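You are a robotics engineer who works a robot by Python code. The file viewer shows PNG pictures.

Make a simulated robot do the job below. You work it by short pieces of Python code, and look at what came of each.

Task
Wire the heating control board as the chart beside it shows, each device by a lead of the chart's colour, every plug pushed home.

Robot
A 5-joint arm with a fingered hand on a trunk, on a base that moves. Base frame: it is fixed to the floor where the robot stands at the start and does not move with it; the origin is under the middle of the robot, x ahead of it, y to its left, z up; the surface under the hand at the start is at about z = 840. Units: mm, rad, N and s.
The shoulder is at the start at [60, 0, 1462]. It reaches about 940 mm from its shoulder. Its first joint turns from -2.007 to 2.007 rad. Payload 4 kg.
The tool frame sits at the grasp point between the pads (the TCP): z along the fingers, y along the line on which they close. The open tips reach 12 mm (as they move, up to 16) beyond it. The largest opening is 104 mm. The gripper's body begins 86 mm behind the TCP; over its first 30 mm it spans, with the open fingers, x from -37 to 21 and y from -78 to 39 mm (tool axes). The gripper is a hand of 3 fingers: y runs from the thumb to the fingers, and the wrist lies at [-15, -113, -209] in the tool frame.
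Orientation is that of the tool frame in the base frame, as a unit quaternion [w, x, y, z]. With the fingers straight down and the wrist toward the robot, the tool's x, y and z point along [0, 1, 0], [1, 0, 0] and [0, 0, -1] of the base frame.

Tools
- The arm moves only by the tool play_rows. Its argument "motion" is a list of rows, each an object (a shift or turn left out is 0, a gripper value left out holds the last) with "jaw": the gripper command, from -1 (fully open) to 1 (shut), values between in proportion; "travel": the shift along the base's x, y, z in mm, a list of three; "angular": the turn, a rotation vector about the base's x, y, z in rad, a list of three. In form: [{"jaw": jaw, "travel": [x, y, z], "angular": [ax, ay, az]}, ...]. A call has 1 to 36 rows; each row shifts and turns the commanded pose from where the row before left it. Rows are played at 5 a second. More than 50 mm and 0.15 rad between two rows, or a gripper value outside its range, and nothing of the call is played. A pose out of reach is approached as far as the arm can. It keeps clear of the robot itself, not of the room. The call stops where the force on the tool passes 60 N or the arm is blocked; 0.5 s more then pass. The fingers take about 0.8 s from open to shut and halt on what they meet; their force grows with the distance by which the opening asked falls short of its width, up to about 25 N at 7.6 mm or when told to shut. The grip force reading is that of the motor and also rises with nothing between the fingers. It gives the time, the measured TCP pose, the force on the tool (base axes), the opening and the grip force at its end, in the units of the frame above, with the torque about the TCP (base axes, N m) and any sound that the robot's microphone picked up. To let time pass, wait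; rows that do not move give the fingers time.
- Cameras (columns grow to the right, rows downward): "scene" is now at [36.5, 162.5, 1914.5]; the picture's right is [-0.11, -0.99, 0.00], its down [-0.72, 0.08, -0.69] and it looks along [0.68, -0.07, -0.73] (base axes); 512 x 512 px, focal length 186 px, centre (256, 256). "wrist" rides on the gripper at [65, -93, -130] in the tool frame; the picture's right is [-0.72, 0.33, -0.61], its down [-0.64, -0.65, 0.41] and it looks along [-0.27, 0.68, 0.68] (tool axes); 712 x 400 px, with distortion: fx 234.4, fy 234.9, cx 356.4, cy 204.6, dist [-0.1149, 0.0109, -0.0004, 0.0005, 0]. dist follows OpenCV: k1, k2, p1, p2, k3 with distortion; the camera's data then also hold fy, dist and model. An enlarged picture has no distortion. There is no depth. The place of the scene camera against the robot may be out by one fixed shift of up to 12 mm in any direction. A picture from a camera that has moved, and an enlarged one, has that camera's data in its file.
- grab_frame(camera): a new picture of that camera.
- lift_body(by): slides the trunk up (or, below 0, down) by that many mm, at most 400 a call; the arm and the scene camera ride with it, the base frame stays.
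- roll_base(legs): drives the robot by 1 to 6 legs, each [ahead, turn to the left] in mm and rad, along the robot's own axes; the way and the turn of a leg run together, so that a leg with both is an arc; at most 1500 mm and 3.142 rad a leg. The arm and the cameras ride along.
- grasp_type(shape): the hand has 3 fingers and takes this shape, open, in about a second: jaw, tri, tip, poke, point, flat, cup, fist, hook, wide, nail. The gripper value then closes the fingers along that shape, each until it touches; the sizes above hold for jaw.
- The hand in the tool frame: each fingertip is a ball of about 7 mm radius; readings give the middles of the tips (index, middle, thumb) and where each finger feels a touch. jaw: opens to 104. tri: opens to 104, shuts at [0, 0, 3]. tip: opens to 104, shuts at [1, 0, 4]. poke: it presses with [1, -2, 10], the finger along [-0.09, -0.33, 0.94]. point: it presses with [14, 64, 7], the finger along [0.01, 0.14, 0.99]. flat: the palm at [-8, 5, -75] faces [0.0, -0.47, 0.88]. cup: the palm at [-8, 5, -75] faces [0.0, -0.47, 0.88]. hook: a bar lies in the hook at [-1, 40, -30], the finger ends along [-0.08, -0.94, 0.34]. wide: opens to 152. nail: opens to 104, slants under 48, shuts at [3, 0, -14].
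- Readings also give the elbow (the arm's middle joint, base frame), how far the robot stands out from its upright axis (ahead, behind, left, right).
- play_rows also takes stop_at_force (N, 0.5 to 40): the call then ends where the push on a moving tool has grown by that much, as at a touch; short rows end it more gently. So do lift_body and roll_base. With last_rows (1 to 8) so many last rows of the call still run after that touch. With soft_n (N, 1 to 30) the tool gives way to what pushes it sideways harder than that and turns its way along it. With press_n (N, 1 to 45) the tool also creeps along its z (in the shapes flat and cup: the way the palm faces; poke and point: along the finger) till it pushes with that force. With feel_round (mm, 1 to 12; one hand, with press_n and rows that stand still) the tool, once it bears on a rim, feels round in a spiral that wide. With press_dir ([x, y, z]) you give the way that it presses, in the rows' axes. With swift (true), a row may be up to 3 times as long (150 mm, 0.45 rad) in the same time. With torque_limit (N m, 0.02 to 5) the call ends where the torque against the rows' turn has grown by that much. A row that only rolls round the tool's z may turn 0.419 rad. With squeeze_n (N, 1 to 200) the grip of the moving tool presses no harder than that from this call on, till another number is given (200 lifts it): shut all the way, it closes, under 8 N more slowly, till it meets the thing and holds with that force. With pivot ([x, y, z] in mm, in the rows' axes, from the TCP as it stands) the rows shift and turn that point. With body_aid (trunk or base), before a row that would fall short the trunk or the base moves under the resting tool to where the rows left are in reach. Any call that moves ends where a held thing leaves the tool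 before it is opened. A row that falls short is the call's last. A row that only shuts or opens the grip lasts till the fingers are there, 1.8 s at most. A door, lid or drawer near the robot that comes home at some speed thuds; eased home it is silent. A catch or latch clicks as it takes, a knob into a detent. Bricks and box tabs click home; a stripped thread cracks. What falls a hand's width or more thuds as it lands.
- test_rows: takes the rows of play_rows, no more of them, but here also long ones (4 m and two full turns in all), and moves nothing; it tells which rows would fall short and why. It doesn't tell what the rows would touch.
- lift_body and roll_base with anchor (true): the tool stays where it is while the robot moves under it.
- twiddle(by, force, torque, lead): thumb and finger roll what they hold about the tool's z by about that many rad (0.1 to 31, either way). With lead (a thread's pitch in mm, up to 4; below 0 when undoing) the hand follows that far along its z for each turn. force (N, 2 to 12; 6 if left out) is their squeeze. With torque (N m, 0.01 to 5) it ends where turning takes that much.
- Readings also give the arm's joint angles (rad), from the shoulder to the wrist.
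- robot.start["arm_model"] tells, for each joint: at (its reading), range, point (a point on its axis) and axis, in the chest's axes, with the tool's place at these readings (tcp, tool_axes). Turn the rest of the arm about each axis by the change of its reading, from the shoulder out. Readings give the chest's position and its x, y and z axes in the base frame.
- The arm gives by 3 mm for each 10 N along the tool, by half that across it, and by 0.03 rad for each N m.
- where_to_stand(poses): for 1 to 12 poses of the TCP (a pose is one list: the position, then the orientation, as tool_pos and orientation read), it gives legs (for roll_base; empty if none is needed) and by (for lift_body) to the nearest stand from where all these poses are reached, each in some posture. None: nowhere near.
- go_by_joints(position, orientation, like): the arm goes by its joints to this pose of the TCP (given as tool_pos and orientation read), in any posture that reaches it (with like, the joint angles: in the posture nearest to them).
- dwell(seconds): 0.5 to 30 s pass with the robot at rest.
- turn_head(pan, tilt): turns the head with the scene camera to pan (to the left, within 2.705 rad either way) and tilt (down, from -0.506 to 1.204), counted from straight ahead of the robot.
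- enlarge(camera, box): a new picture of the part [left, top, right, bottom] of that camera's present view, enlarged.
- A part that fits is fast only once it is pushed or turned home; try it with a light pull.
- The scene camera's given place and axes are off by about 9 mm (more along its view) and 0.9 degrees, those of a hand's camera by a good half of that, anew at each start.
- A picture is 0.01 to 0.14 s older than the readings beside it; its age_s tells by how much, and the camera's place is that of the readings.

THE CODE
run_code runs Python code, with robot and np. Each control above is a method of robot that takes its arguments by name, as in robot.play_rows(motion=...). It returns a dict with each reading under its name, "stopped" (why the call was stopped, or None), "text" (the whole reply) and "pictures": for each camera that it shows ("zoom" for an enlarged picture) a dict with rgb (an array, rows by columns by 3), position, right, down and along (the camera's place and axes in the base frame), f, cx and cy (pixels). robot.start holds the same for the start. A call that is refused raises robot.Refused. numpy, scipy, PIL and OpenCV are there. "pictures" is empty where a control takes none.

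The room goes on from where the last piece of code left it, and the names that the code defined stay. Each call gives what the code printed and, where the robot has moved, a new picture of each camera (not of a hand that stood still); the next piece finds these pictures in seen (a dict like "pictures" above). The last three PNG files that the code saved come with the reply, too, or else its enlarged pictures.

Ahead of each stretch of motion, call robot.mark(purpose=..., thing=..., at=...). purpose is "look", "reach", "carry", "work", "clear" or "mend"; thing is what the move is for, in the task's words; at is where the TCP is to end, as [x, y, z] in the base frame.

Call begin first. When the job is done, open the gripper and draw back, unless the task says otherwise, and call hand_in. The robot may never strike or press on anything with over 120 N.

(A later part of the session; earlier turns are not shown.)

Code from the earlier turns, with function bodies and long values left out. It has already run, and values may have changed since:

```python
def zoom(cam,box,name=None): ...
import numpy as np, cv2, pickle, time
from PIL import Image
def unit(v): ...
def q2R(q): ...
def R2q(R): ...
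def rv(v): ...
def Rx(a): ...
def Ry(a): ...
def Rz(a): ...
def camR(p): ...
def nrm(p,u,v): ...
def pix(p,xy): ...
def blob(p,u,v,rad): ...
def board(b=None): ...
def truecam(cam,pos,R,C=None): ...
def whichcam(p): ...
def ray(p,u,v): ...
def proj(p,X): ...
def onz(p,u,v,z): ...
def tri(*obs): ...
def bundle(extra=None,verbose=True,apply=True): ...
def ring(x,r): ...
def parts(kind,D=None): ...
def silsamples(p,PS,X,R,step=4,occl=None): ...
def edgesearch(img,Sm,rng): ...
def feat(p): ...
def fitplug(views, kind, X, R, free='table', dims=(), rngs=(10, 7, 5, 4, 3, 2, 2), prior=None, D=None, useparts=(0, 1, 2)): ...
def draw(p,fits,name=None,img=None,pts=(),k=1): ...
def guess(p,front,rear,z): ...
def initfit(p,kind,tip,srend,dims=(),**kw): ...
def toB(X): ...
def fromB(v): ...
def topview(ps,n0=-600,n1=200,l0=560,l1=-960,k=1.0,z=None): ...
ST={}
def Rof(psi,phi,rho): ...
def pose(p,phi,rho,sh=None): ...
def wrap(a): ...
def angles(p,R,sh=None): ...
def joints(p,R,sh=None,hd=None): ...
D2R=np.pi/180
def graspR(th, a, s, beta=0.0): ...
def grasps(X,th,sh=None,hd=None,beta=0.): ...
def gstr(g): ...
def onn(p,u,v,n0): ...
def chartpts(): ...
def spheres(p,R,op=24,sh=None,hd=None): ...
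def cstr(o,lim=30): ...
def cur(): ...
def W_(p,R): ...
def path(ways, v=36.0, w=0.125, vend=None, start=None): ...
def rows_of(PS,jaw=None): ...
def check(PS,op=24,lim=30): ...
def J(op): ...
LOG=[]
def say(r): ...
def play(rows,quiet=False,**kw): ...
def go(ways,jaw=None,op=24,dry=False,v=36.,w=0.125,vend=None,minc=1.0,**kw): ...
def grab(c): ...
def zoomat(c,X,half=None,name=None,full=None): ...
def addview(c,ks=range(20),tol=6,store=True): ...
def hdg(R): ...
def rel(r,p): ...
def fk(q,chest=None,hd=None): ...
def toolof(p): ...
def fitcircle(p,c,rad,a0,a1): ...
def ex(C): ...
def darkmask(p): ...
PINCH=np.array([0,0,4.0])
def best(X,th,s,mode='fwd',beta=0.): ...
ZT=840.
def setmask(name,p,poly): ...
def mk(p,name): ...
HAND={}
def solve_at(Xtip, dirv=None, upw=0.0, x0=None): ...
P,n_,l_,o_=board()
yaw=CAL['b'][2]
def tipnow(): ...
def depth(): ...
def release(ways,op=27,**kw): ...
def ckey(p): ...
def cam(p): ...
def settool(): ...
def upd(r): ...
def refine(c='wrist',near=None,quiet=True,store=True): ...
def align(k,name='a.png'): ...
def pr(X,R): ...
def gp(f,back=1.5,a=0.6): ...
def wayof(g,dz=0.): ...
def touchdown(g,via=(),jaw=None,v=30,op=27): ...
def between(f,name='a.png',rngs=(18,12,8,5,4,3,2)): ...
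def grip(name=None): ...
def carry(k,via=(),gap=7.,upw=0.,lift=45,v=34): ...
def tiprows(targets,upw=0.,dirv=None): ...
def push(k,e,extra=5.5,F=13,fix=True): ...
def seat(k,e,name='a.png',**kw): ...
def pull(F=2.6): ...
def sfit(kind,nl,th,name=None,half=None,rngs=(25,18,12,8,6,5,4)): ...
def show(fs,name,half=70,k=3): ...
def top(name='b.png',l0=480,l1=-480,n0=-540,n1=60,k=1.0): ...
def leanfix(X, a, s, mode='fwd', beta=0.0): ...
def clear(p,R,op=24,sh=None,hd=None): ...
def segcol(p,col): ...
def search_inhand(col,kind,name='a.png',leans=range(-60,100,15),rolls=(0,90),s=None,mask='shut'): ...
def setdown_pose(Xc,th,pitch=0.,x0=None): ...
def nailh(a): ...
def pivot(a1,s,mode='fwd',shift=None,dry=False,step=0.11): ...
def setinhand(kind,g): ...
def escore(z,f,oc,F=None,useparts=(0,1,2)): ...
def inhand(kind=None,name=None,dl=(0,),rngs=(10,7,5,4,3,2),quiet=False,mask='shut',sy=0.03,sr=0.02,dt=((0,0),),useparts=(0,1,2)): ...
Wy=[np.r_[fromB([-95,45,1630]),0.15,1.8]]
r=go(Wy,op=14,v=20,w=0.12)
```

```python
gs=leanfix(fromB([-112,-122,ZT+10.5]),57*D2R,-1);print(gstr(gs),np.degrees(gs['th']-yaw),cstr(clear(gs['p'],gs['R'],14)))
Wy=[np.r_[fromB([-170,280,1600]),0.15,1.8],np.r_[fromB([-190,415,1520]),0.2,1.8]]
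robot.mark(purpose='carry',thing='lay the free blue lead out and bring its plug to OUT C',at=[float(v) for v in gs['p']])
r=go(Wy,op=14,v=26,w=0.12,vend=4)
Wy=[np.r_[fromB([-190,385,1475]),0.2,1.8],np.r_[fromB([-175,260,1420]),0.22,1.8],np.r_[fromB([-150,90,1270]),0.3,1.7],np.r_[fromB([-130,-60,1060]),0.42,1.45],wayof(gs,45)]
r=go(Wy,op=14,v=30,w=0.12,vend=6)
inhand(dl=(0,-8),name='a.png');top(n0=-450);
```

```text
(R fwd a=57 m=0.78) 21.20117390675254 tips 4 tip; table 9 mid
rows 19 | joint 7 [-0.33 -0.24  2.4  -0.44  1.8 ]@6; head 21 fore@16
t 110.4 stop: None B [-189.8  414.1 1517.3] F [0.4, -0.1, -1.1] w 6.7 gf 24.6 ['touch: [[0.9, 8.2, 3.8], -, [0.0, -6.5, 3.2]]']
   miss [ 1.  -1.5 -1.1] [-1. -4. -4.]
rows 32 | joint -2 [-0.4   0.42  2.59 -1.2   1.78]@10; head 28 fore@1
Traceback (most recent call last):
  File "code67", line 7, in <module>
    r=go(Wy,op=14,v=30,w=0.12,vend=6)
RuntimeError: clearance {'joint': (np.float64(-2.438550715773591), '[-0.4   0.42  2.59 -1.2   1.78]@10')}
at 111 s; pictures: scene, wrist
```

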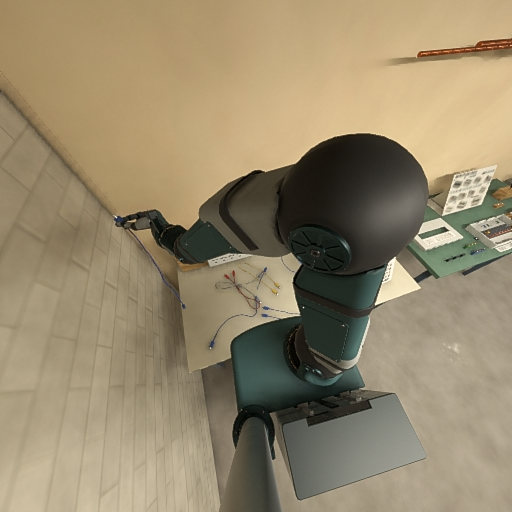

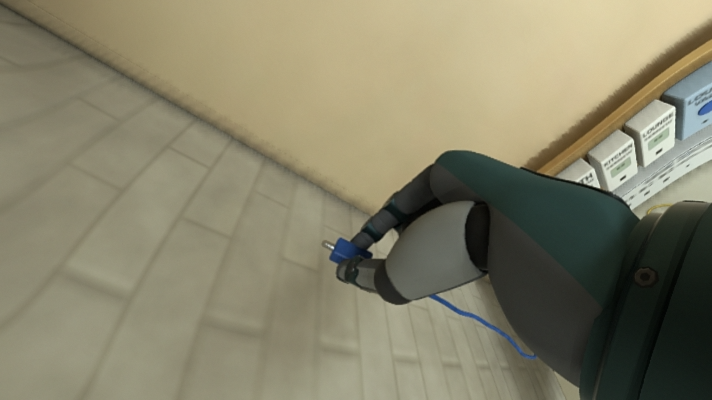

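```python
for i in range(3):
    z=zoom('scene',[160,280,210,330]);m=segcol(z,'blue').astype(np.uint8);m=cv2.erode(m,np.ones((13,13),np.uint8));yy,xx=np.nonzero(m)
    print(toB(onz(z,xx.mean(),yy.mean(),ST['p'][2]-622)) if len(xx) else None);time.sleep(0.4)
Image.fromarray(z['rgb']).save('a.png')
```

```text
[-201.22  391.61  896.91]
[-167.69  388.81  896.91]
[-198.77  440.73  896.91]
at 115 s; pictures: a.png
```

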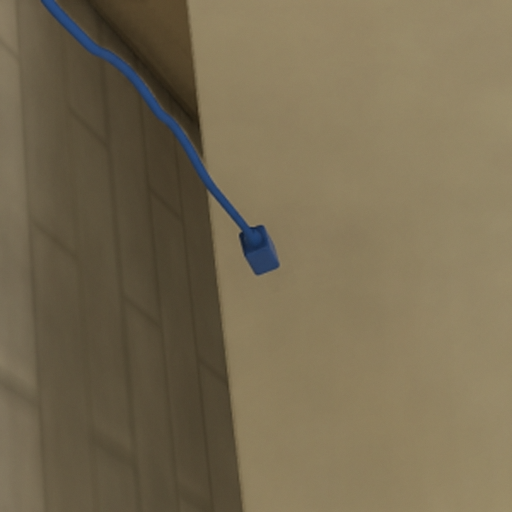

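```python
Wy=[np.r_[fromB([-190,385,1478]),0.2,1.8],np.r_[fromB([-160,265,1425]),0.25,1.8],np.r_[fromB([-120,90,1270]),0.35,1.7],np.r_[fromB([-108,-60,1060]),0.42,1.45],wayof(gs,45)]
r=go(Wy,op=14,v=30,w=0.12,vend=6)
inhand(dl=(0,-8),name='a.png');top(n0=-450);
```

```text
rows 32 | joint 4 [-0.39  0.4   2.52 -1.06  1.78]@10; head 28 fore@1
t 124.5 stop: None B [-115.1 -124.2  898.6] F [0.4, -0.1, -0.5] w 6.7 gf 25.1 ['touch: [[0.2, 8.2, 3.8], -, [-0.7, -7.4, 3.3]]']
   miss [ 0.2 -1.   0.9] [ 2.  2. -2.]
inhand t [ 2.  -0.7  3.9] pinch at [-1.5 -0.4] lean 26.8 yaw -0.1 roll -0.2 good 0.79 scores [0.84, 0.85]
at 125 s; pictures: scene, wrist, a.png, b.png
```

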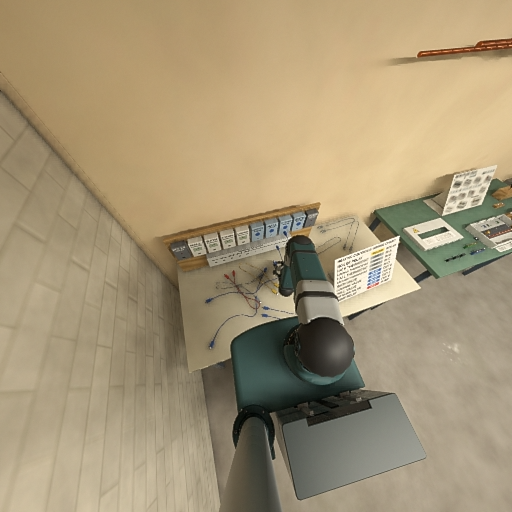

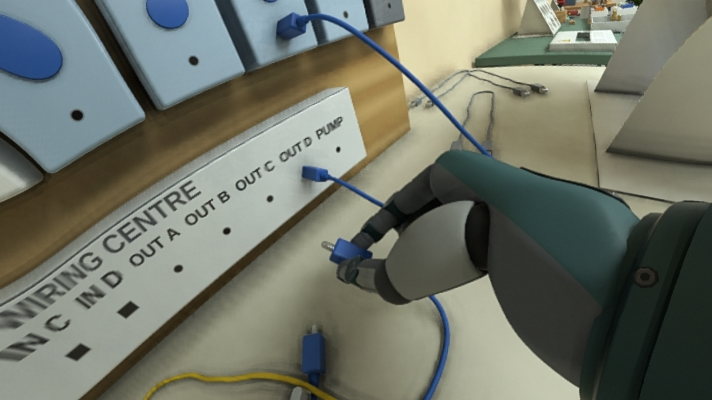

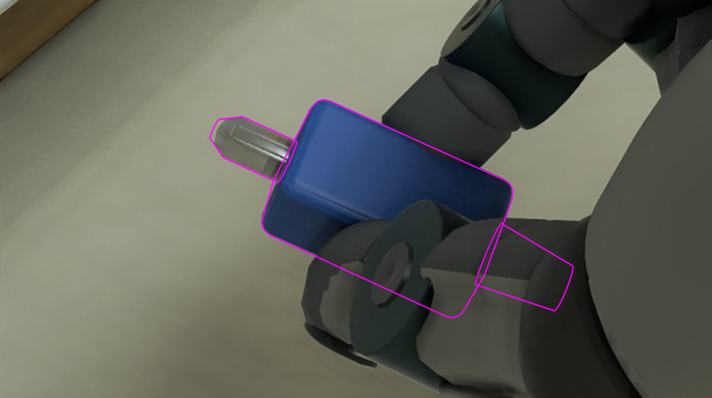

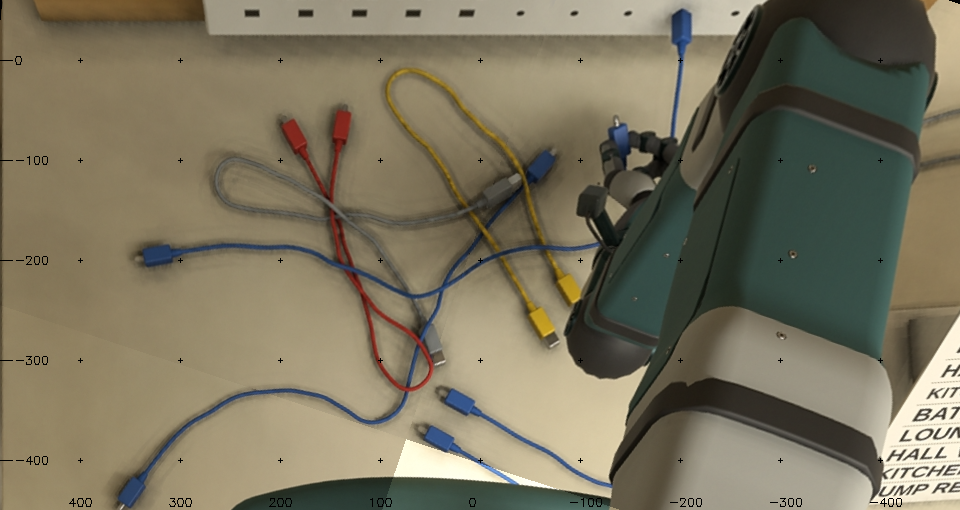

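```python
robot.mark(purpose='mend',thing='swivel the blue plug back in the pinch',at=[float(v) for v in gs['p']])
go([wayof(gs,9)],op=14,v=20,vend=4)
r=play([{'travel':[0,0,-2.0],'jaw':1.0}]*4,squeeze_n=5)
r=play([{'travel':[0,0,-1.5]}]*5,stop_at_force=2.5)
r=play([{'jaw':1.0}],squeeze_n=200)
inhand(name='a.png',dl=(0,8,15,22));
x,R=solve_at(P[17]+n_*10);print(np.degrees(x[3:]),cstr(clear(x[:3],R,14)))
```

```text
rows 5 | tips 12 tip@5; table 18 mid@5
t 125.8 stop: None B [-115.2 -123.2  861. ] F [0.7, -0.2, 0.4] w 6.8 gf 25.1 ['touch: [[-1.1, 7.7, 4.2], -, [0.5, -6.7, 3.4]]']
   miss [-0.3 -0.  -0.2] [ 2. -2. -0.]
t 127.2 stop: None B [-115.3 -123.7  853.5] F [-0.4, -0.1, 0.5] w 6.4 gf 5.4 ['touch: [[1.1, 8.0, 4.2], -, [0.2, -6.8, 2.8]]']
t 128.6 stop: stopped in row 4: the force on the tool changed by as much as was asked; the commanded pose now lies on the row's line, as far along as the tool got B [-114.5 -124.3  851.4] F [0.4, 0.4, -0.1] w 7.1 gf 4.2 ['touch: [[0.7, 6.3, 3.2], -, [-0.4, -7.7, 3.6]]']
t 129.4 stop: None B [-114.4 -124.3  851.4] F [-0.6, 0.1, 1.2] w 4.8 gf 24.3 ['mean force: [-0.11, -0.15, 0.51]', 'touch: [[1.1, 7.4, 3.5], -, [0.6, -7.0, 3.1]]']
inhand t [1.6 1.2 5.7] pinch at [-2.4  0.6] lean 38.9 yaw 1.6 roll -0.1 good 0.89 scores [0.21, 0.23, 0.19, 0.21]
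[57.14 94.03] wc 8 tip
at 130 s; pictures: scene, wrist, a.png
```

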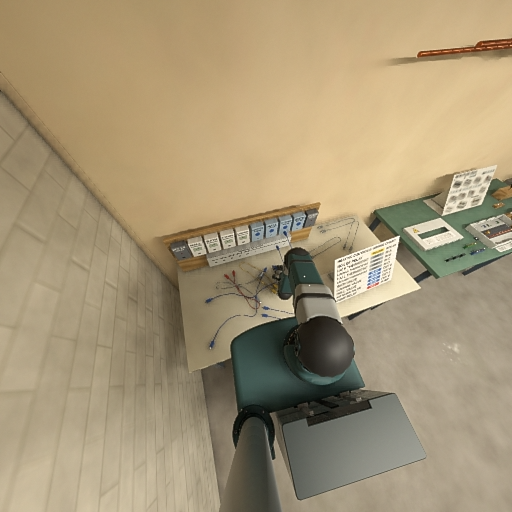

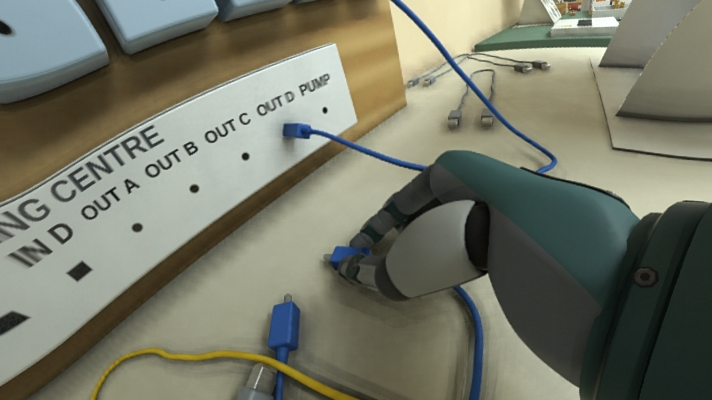

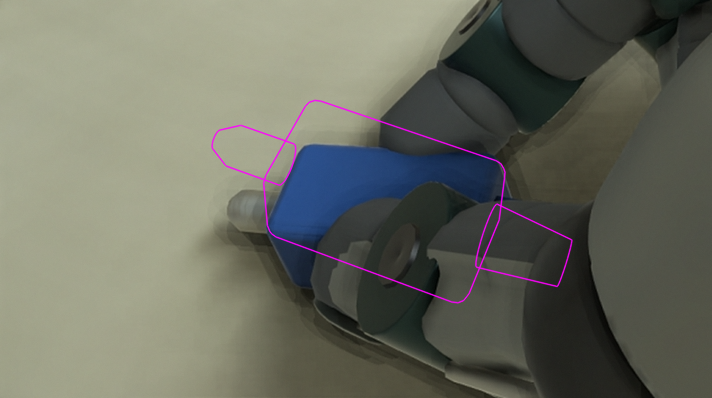

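```python
print(ST['r']['fingertips'])
inhand(name='a.png',dl=(12,18,24),dt=((0,0),(-1,-3)));
x,R=solve_at(P[17]+n_*10);print(np.degrees(x[3:]),cstr(clear(x[:3],R,14)))
```

```text
[[0.9, 11.1, 4.3], [-7.9, -2.7, -55.7], [-0.7, -9.2, 3.1]]
inhand t [-1.4  0.8  8.6] pinch at [-3.1  4.1] lean 54.6 yaw -7.0 roll -0.0 good 0.76 scores [0.23, 0.75, 0.75, 0.75, 0.75, 0.52]
[ 53.2  114.58] wc 8 tip
at 130 s; pictures: a.png
```

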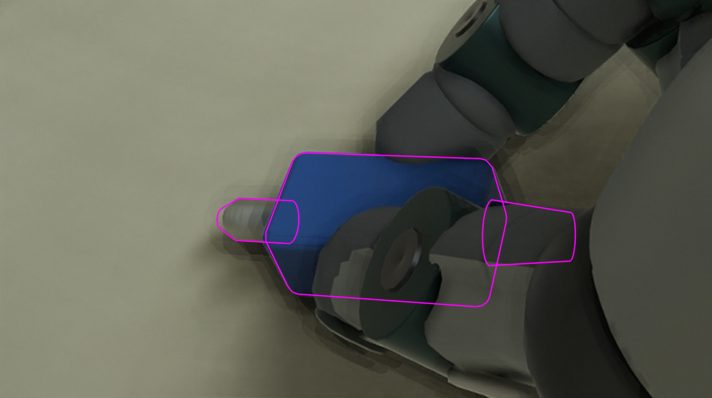

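```python
robot.mark(purpose='carry',thing='blue plug to OUT C',at=[float(v) for v in P[17]-n_*22])
r=carry(17,lift=35,v=28);print(r['fingertips']);refine(near=P[17]);inhand(dl=(0,-7,-14));e=align(17)
```

```text
rows 13 | wc 25 tip@13; tips 14 tip@1; table 20 mid@1
t 132.2 stop: stopped in row 10: the held thing left the tool; the commanded pose is now the measured one B [ -86.9 -126.2  919. ] F [0.2, -0.5, 1.3] w 0.1 gf 23.9 ['stopped in row 10: the held thing left the tool; the commanded pose is now the measured one']
   miss [-49.9  -3.8  -2.4] [-113.  -71.   87.]
[[4.7, -8.0, 0.5], [-9.4, -4.1, -47.7], [-7.4, 3.6, -1.0]]
wrist refined by [6, 15, 16, 17, 19] [-0.1  0.6 -0.1] [-0.  -0.4  2.5] res 0.04
inhand t [-1.2 -2.1  8. ] pinch at [-7.4  3.5] lean 63.7 yaw -1.0 roll 0.1 good 0.96 scores [0.17, 0.17, 0.16]
wrist refined by [6, 15, 16, 17, 19] [-0.1  0.7 -0.1] [-0.1 -0.3  2.2] res 0.04
inhand t [-0.7 -2.1  7.6] pinch at [-7.5  2.4] lean 67.5 yaw -0.4 roll -0.0 good 0.95 scores [0.2]
tip-socket n,l,z [-57.83   7.28  -4.16] | axis yaw 7.6 pitch -11.2 roll 36.9
at 132 s; pictures: scene, wrist, a.png
```

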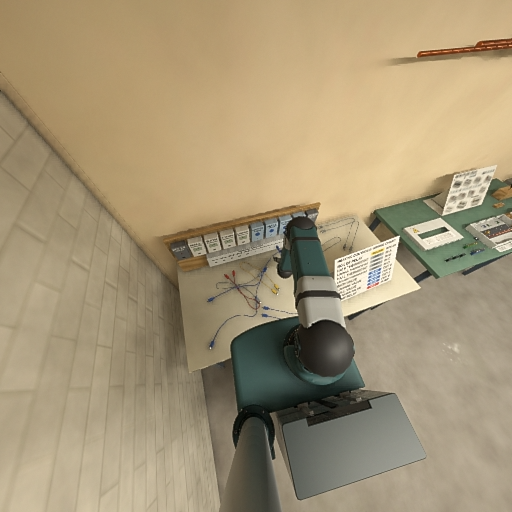

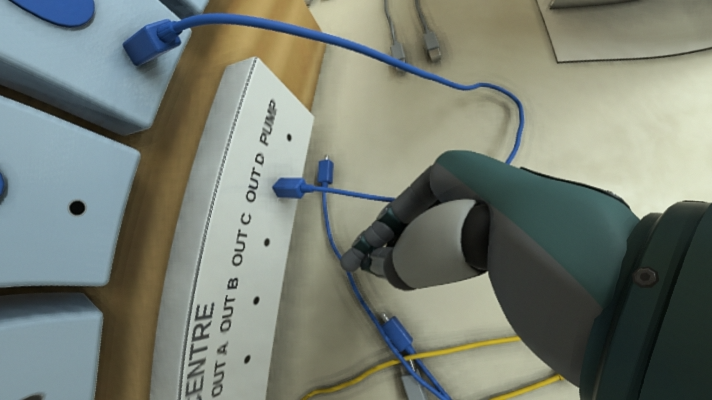

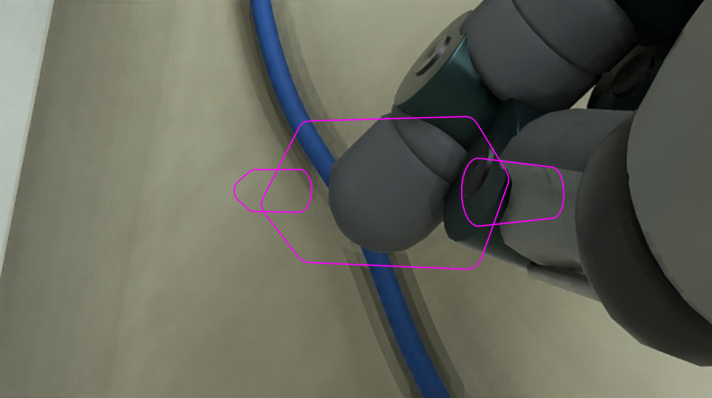

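```python
zl=zoomat('wrist',fromB([-25,-215,846]),half=60);X0=onz(ST['wf'],326,172,ZT+6.35)
a1=fitplug([(zl,None)],'round',X0,Rz(-95*D2R+yaw),rngs=(25,16,10,6,4,3));print(toB(a1['X']),np.degrees(wrap(hdg(a1['R'])-yaw)),a1['good']);draw(zl,[a1],'a.png')
top(n0=-450);
```

```text
[  -3.72 -215.89  846.35] -83.09729572356554 0.8991596638655462
at 132 s; pictures: a.png, b.png
```

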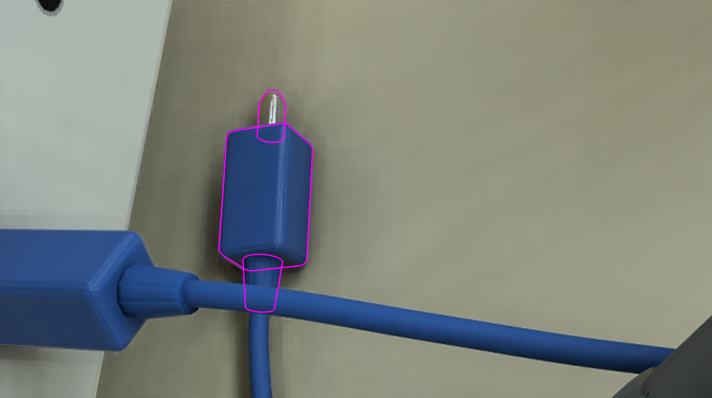

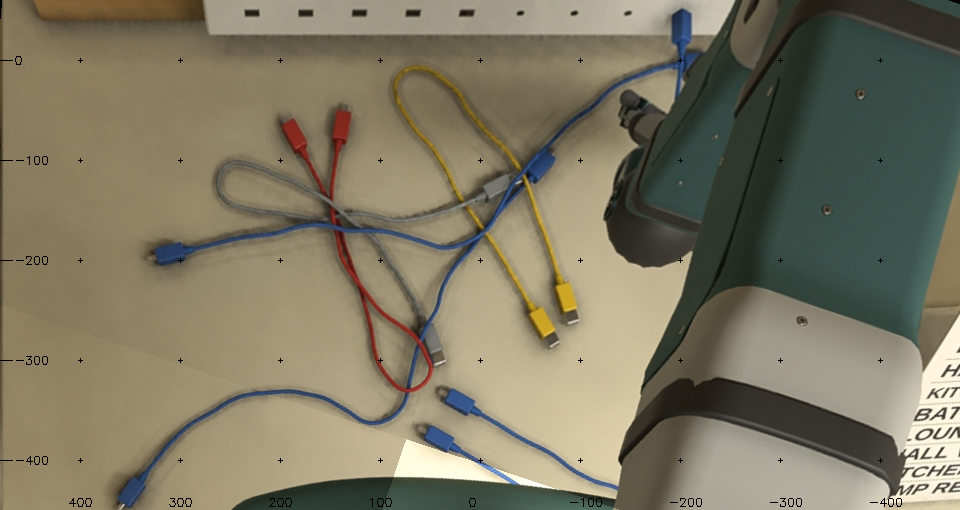

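```python
z=zoomat('scene',fromB([-160,130,846]),half=14);im=cv2.resize(z['rgb'],None,fx=1.6,fy=1.6,interpolation=cv2.INTER_CUBIC);Image.fromarray(im).save('a.png')
z=zoomat('scene',fromB([-270,70,846]),half=16);im=cv2.resize(z['rgb'],None,fx=1.4,fy=1.4,interpolation=cv2.INTER_CUBIC);Image.fromarray(im).save('b.png')
z=zoom('wrist',[345,300,500,400],'c.png')
B=sfit('round',(-193,310),100)
```

```text
round [-194.8  309.9] heading 102.7 good 0.96
at 132 s; pictures: a.png, b.png, c.png
```

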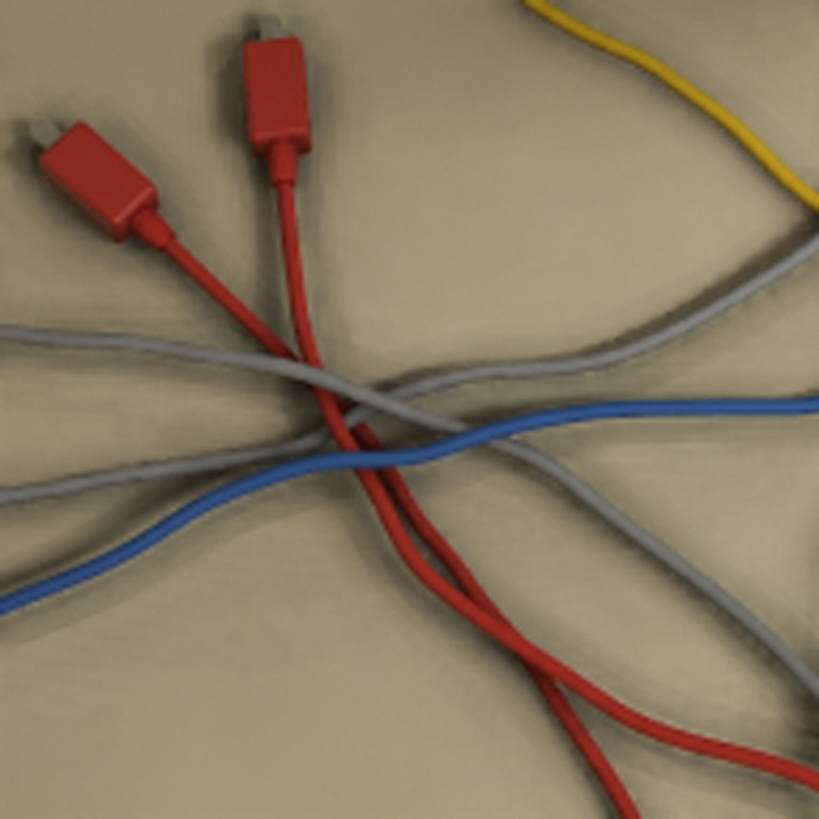

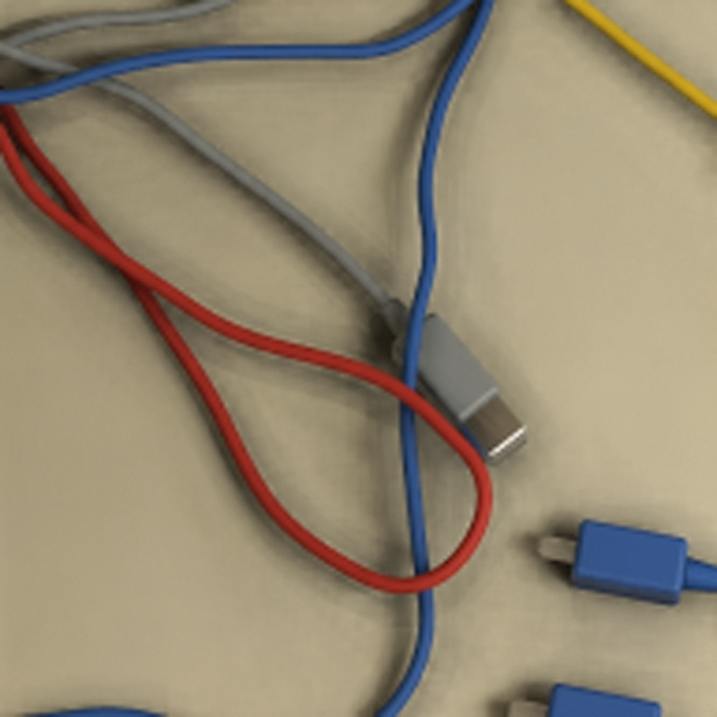

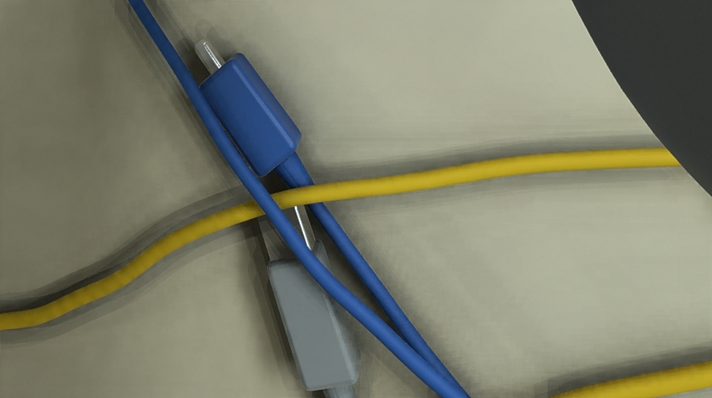

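```python
g=best(gp(B,1.0),hdg(B['R']),-1);print(gstr(g))
robot.mark(purpose='mend',thing='take the blue lead by its other plug',at=[float(v) for v in g['p']])
r=go([np.r_[fromB([-130,-60,965]),cur()[3],cur()[4]-0.3],np.r_[fromB([-190,230,940]),g['phi'],g['rho']+0.15],wayof(g,35)],jaw=J(27),w=0.14,v=40)
z=zoomat('wrist',B['X'],half=70);h=fitplug([(z,mk(z,'hand'))],'round',B['X'],B['R'],rngs=(14,10,6,4,3));print(toB(h['X']),np.degrees(hdg(h['R'])-yaw),h['good']);draw(z,[h],'b.png')
r=touchdown(g);h=between(B)
```

```text
(R fwd a=13 m=1.08)
rows 19 | 
t 136.6 stop: None B [-194.5  307.6  888. ] F [0.3, 0.3, -0.7] w 25.2 gf 0.1 []
   miss [ 0.4 -0.4 -1.3] [-1.  2. -2.]
[-194.    309.72  846.35] 102.85343187878104 0.9518072289156626
rows 4 | tips 6 tip@4; table 24 idx@4
t 137.9 stop: None B [-195.5  309.8  855.2] F [0.1, 0.5, -0.4] w 25.2 gf 0.1 []
   miss [-0.9  1.1 -0.4] [ 2.  1. -1.]
t 139.2 stop: stopped in row 4: the force on the tool changed by as much as was asked; the commanded pose now lies on the row's line, as far along as the tool got B [-194.8  309.2  852.6] F [-0.6, 0.4, 0.1] w 25.4 gf 0.1 ['touch: [-, -, [-6.9, -24.4, 12.1]]']
between: t [-0.7  0.9  6.5] along -0.1 yaw -0.3 good 0.94
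at 139 s; pictures: scene, wrist, b.png, a.png
```

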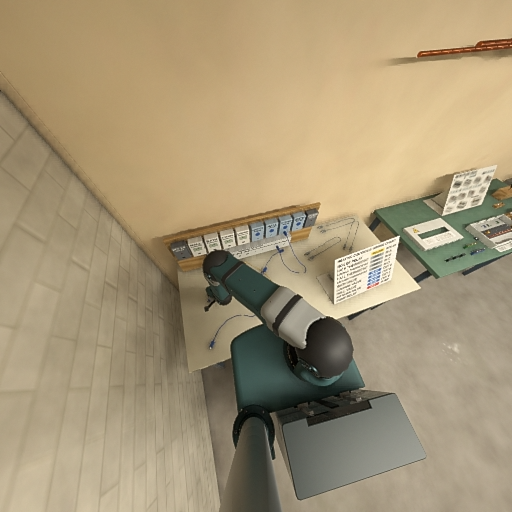

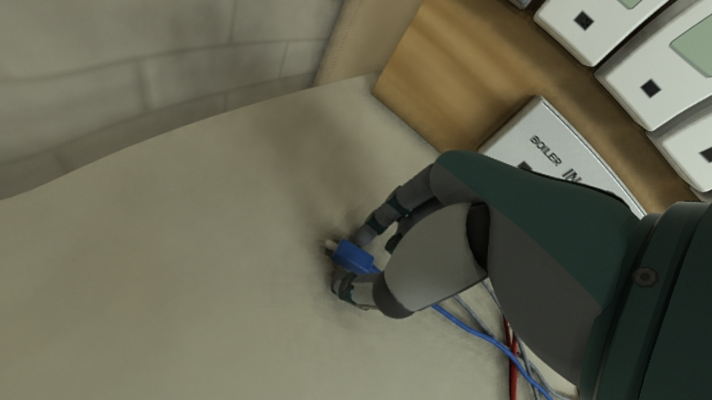

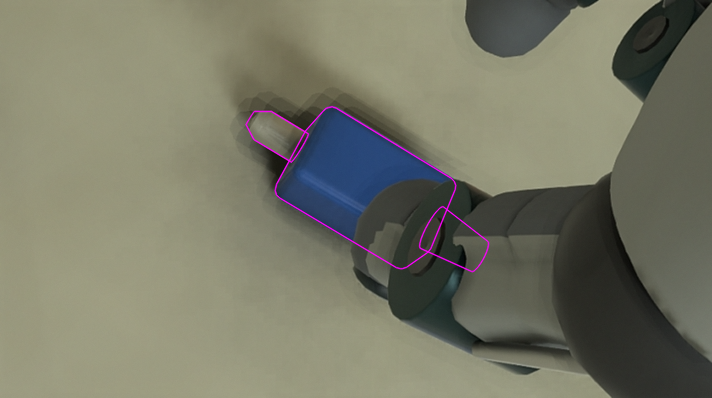

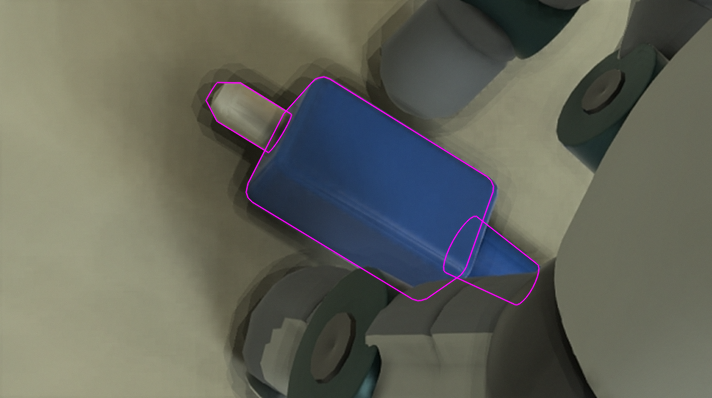

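```python
def sep(): ft=np.array(ST['r']['fingertips']);return round(float(ft[0,1]-ft[2,1]),1)
r=play([{'jaw':1.0}],squeeze_n=5);print(sep())
g=pivot(54*D2R,-1,shift=n_*22-l_*5,down=0.2);print(sep())
r=play([{'jaw':1.0}],squeeze_n=200);print(sep(),r['fingertips'])
setinhand('round',g);HAND['t']=PINCH+HAND['M']@[1,0,-2.0]
inhand(name='a.png',dl=(-18,-11,-4));
```

```text
t 139.9 stop: None B [-194.3  309.2  853.1] F [0.6, 1.1, 1.0] w 7.0 gf 3.6 ['mean force: [0.13, 0.08, 1.03]', 'touch: [[-0.8, 7.7, 7.1], -, [-0.1, -8.6, 2.8]]']
26.5
rows 11 | tips 3 tip@1; table 11 mid@11
lean 13 -> 54, heading -> 70
t 142.6 stop: None B [-174.3  302.1  852.1] F [-1.2, 1.4, 1.3] w 5.2 gf 4.8 ['touch: [[1.1, 4.6, 4.3], -, [1.3, -9.1, 3.1]]']
19.0
t 143.3 stop: None B [-174.1  302.   851.9] F [0.3, -0.7, 0.9] w 3.5 gf 24.9 ['mean force: [-0.16, -0.26, 0.78]', 'touch: [[1.6, 6.0, 4.0], -, [0.1, -9.4, 2.4]]']
15.7 [[1.7, 5.8, 3.7], [-9.1, -1.8, -57.2], [0.0, -9.9, 1.4]]
inhand t [-0.1 -1.9  3.9] pinch at [-0.1  1.6] lean 41.9 yaw -6.8 roll 0.2 good 0.88 scores [0.73, 0.73, 0.72]
at 143 s; pictures: scene, wrist, a.png
```

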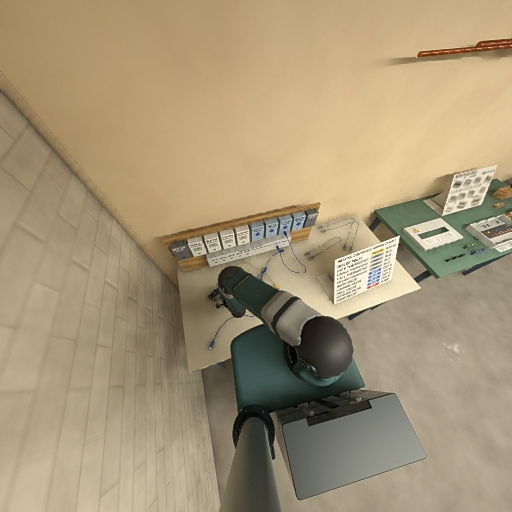

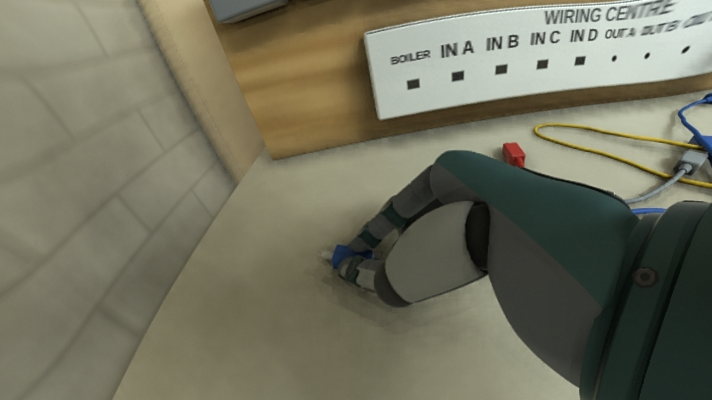

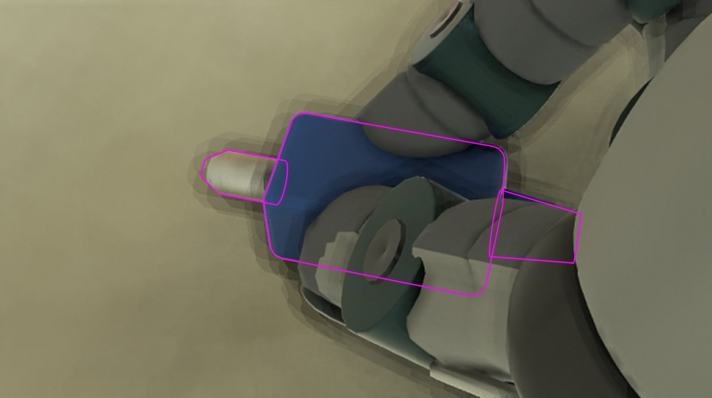

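```python
f0=dict(kind='round',X=ST['p']+ST['R']@HAND['t'],R=Rz(g['th']));f0['X'][2]=ZT+6.35
r=play([{'jaw':J(24)},{}]);print(sep(),r['fingertips'])
def between(f,name='a.png',dth=(0,),rngs=(18,12,8,5,4,3,2),mask='open'):
    z=zoomat('wrist',ST['p']+ST['R']@[0,0,8],half=60,full=ST['wf']);oc=mk(z,mask);out=[]
    for d in dth:
        h=fitplug([(z,oc)],f['kind'],f['X'],Rz(d*D2R)@f['R'],rngs=rngs);h['sc']=escore(z,h,oc);out.append(h)
    h=max(out,key=lambda h:h['sc'])
    t=ST['R'].T@(h['X']-ST['p']);M=ST['R'].T@h['R'];HAND.update(kind=f['kind'],t=t*[1,0,1],M=M)
    print('between: t',np.round(t,1),'along %.1f'%((t-PINCH)@M[:,0]),'yaw %.1f'%np.degrees(np.arcsin(M[1,0])),'heading %.1f'%np.degrees(wrap(hdg(h['R'])-yaw)),'scores',[round(o['sc'],2) for o in out])
    if name: draw(z,[h],name)
    return h
h=between(f0,dth=(0,12,24))
```

```text
t 144.6 stop: None B [-174.2  301.9  851.7] F [0.6, 0.0, 0.7] w 26.4 gf 0.0 ['mean force: [0.03, -0.17, 0.49]']
39.3 [[0.8, 20.2, 4.2], [-9.4, -3.6, -47.7], [-0.1, -19.1, 1.8]]
between: t [-2.3 -1.6  6. ] along 0.8 yaw -17.5 heading 87.4 scores [0.33, 0.93, 0.93]
at 145 s; pictures: scene, wrist, a.png
```

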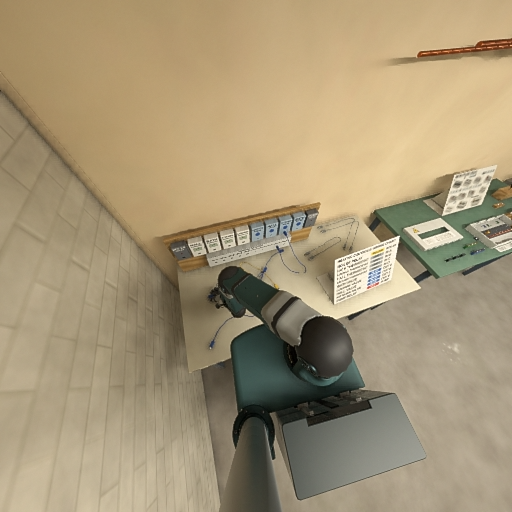

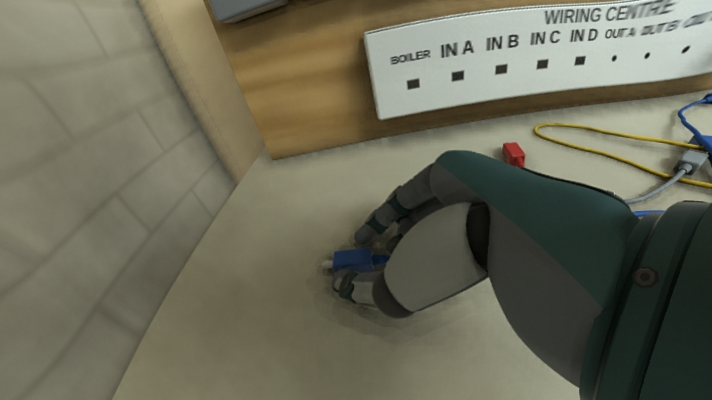

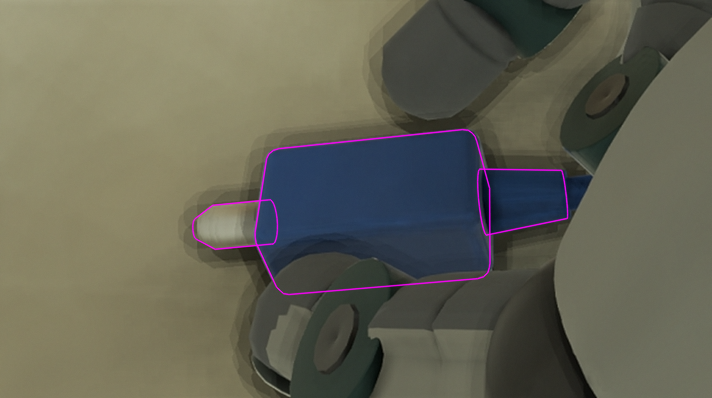

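```python
B=h;g=leanfix(gp(B,1.5),37*D2R,-1);print(np.degrees(wrap(g['th']-hdg(B['R']))))
go([wayof(g,2.5)],w=0.13,vend=8)
r=play([{'travel':[0,0,-1.5]}]*6,stop_at_force=2.0);h=between(B,name=None)
r=play([{'jaw':1.0},{}]);print(sep(),r['fingertips']);inhand(name='a.png',sr=0.05);
```

```text
-9.057722618769379
rows 5 | tips 3 tip@1; table 14 mid@1
t 146.0 stop: None B [-174.4  302.3  856.2] F [0.0, 0.0, -1.2] w 26.4 gf 0.1 []
   miss [ 0.8  1.2 -0. ] [ 1. -6.  3.]
t 147.3 stop: stopped in row 4: the force on the tool changed by as much as was asked; the commanded pose now lies on the row's line, as far along as the tool got B [-175.6  301.4  851.7] F [0.7, -0.4, 0.0] w 23.2 gf 6.6 ['touch: [[-0.2, 7.6, 2.1], -, [0.9, -7.9, 1.8]]']
between: t [-0.3 -0.2  6.9] along 1.5 yaw -8.9 heading 87.4 scores [0.81]
t 148.2 stop: None B [-175.6  301.4  851.9] F [-1.0, -0.6, 0.2] w 16.4 gf 11.4 ['mean force: [0.06, 0.13, 0.21]', 'touch: [[1.2, 6.2, 3.1], -, [0.9, -7.9, 1.8]]']
25.5 [[1.8, 11.4, 2.8], [-8.6, -2.5, -57.7], [-0.5, -14.1, 3.1]]
inhand t [ 0.2 -1.2  5.8] pinch at [-1.3  2.5] lean 38.0 yaw -8.0 roll -4.0 good 0.78 scores [0.89]
at 148 s; pictures: scene, wrist, a.png
```

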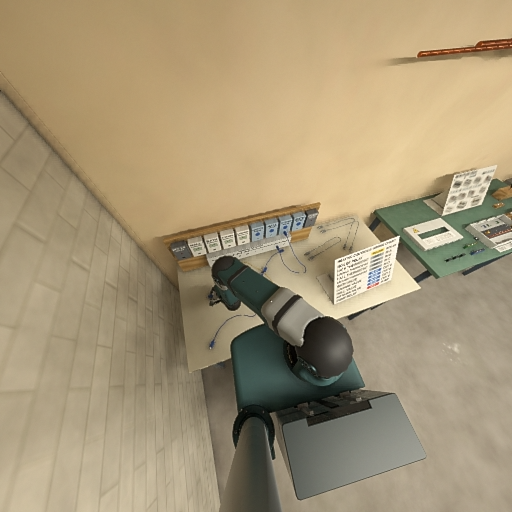

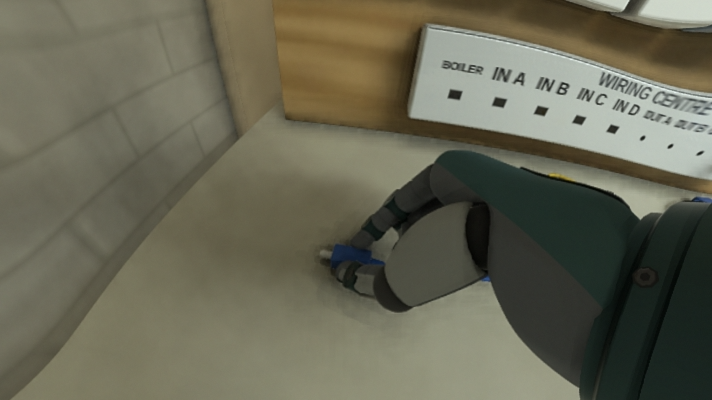

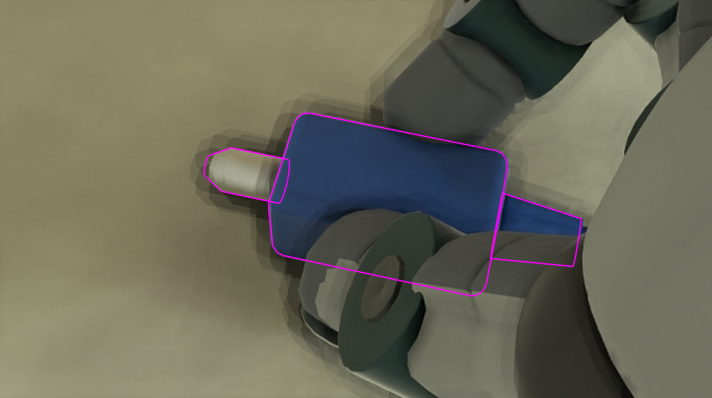

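```python
for t in LOG[-4:]: print([l for l in t.split('\n') if l.split(':')[0] in ('time_s','grip_width','gripper_force','fingertips','touch','contact_force')])
```

```text
['time_s: 144.6', 'contact_force: [0.6, 0.0, 0.7]', 'grip_width: 26.4', 'gripper_force: 0.0', 'fingertips: [[0.8, 20.2, 4.2], [-9.4, -3.6, -47.7], [-0.1, -19.1, 1.8]]']
['time_s: 146.0', 'contact_force: [0.0, 0.0, -1.2]', 'grip_width: 26.4', 'gripper_force: 0.1', 'fingertips: [[0.8, 20.2, 4.2], [-8.8, -4.3, -47.5], [-0.1, -19.1, 1.8]]']
['time_s: 147.3', 'contact_force: [0.7, -0.4, 0.0]', 'grip_width: 23.2', 'gripper_force: 6.6', 'fingertips: [[0.8, 13.1, 3.0], [-8.4, -3.8, -50.2], [1.5, -14.7, 2.4]]', 'touch: [[-0.2, 7.6, 2.1], -, [0.9, -7.9, 1.8]]']
['time_s: 148.2', 'contact_force: [-1.0, -0.6, 0.2]', 'grip_width: 16.4', 'gripper_force: 11.4', 'fingertips: [[1.8, 11.4, 2.8], [-8.6, -2.5, -57.7], [-0.5, -14.1, 3.1]]', 'touch: [[1.2, 6.2, 3.1], -, [0.9, -7.9, 1.8]]']
at 148 s; pictures: none, as the robot has not moved
```

```python
c=cur()
Wy=[c+[0,0,45,-0.05,0.15],np.r_[fromB([-150,300,1080]),0.25,1.6],np.r_[fromB([-110,200,1300]),-0.05,1.8],np.r_[fromB([-95,110,1510]),-0.2,1.8]]
robot.mark(purpose='mend',thing='draw the fallen blue plug out from under the wiring centre',at=[float(v) for v in Wy[-1][:3]])
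r=go(Wy,op=14,v=30,w=0.12,vend=6);print(sep())
inhand(dl=(0,-8),name='a.png',sr=0.05);top(n0=-450);
```

```text
rows 27 | tips 15 tip@1; table 29 thb@1; joint 14 [-0.21  0.38  2.43 -1.44  1.8 ]@27
t 154.1 stop: None B [ -93.9  109.9 1508.3] F [0.9, 0.0, -0.8] w 13.3 gf 11.1 ['touch: [[1.2, 6.6, 3.2], -, [1.0, -7.9, 2.8]]']
   miss [ 1.   0.1 -0.8] [ 1. -2. -1.]
25.3
inhand t [ 0.5 -1.6  7. ] pinch at [-2.5  3.4] lean 36.8 yaw -5.0 roll -1.6 good 0.84 scores [0.86, 0.86]
at 156 s; pictures: scene, wrist, a.png, b.png
```

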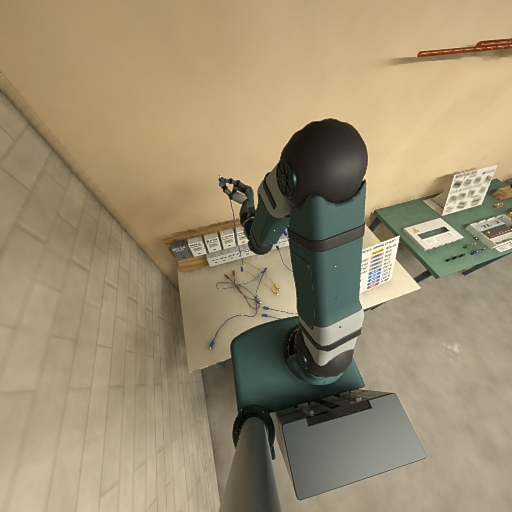

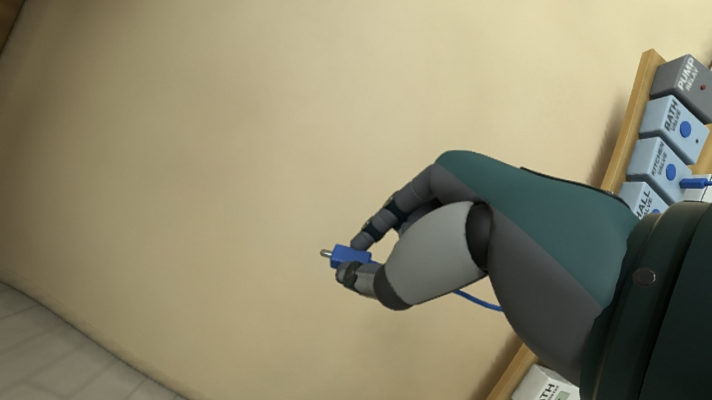

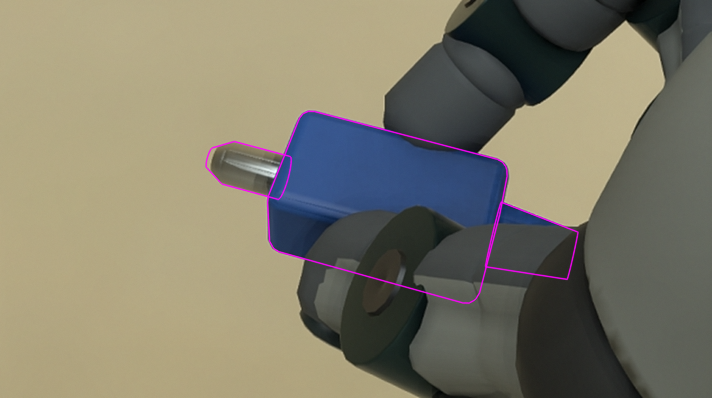

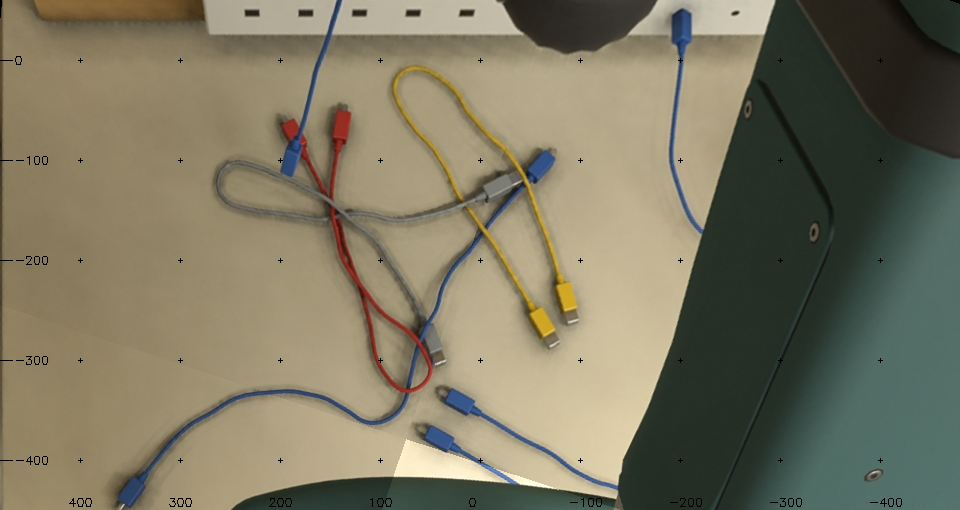

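```python
robot.mark(purpose='carry',thing='blue plug to OUT C, laying the lead out from the left',at=[float(v) for v in P[17]-n_*22])
r=go([np.r_[fromB([-85,330,1512]),-0.2,1.8],np.r_[fromB([-85,395,1482]),-0.2,1.8]],op=14,v=22,vend=4)
x,R=solve_at(P[17]-n_*7);xm=x.copy();xm[:3]+=-n_*40+[0,0,15]
Wy=[np.r_[fromB([-92,345,1455]),-0.2,1.8],np.r_[fromB([-110,200,1360]),-0.15,1.8],np.r_[fromB([-115,30,1190]),0.15,1.8],np.r_[fromB([-110,-85,1010]),0.65,1.7],xm,x]
r=go(Wy,op=14,v=30,w=0.12,vend=3);print(sep())
refine(near=P[17]);inhand(dl=(0,-7),sr=0.05);e=align(17);top(n0=-450);
```

```text
rows 16 | joint 15 [-0.22  0.39  2.42 -1.44  1.8 ]@1
t 159.6 stop: None B [ -85.5  393.8 1482.3] F [0.6, 1.1, 0.1] w 13.3 gf 11.4 ['touch: [[-0.4, 6.6, 3.4], -, [1.2, -8.5, 3.2]]']
   miss [ 0.4 -0.3  0.2] [ 2.  2. -2.]
rows 32 | wc 25 tip@32; joint 22 [-0.24  1.    2.3  -1.79  1.8 ]@12
t 166.6 stop: None B [ -36.  -129.5  918.9] F [-0.7, 0.4, -1.0] w 13.2 gf 11.9 ['touch: [[1.8, 6.6, 3.6], -, [1.6, -9.0, 2.9]]']
   miss [-0.1 -0.1 -0.1] [ 1.  4. -3.]
23.5
wrist refined by [6, 15, 16, 17, 19] [-0.3 -0.4  0.3] [ 0.8 -0.3  1.4] res 0.07
inhand t [ 1.  -2.1  6.2] pinch at [-1.6  2.8] lean 34.6 yaw 0.4 roll -1.7 good 0.88 scores [0.7, 0.7]
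wrist refined by [6, 15, 16, 17, 19] [-0.3 -0.4  0.3] [ 0.8 -0.3  1.4] res 0.07
inhand t [ 1.  -2.1  6.2] pinch at [-1.6  2.8] lean 34.8 yaw 0.5 roll -1.5 good 0.89 scores [0.7]
tip-socket n,l,z [-7.06 -2.52  1.21] | axis yaw -5.7 pitch -1.8 roll 34.8
at 167 s; pictures: scene, wrist, a.png, b.png
```

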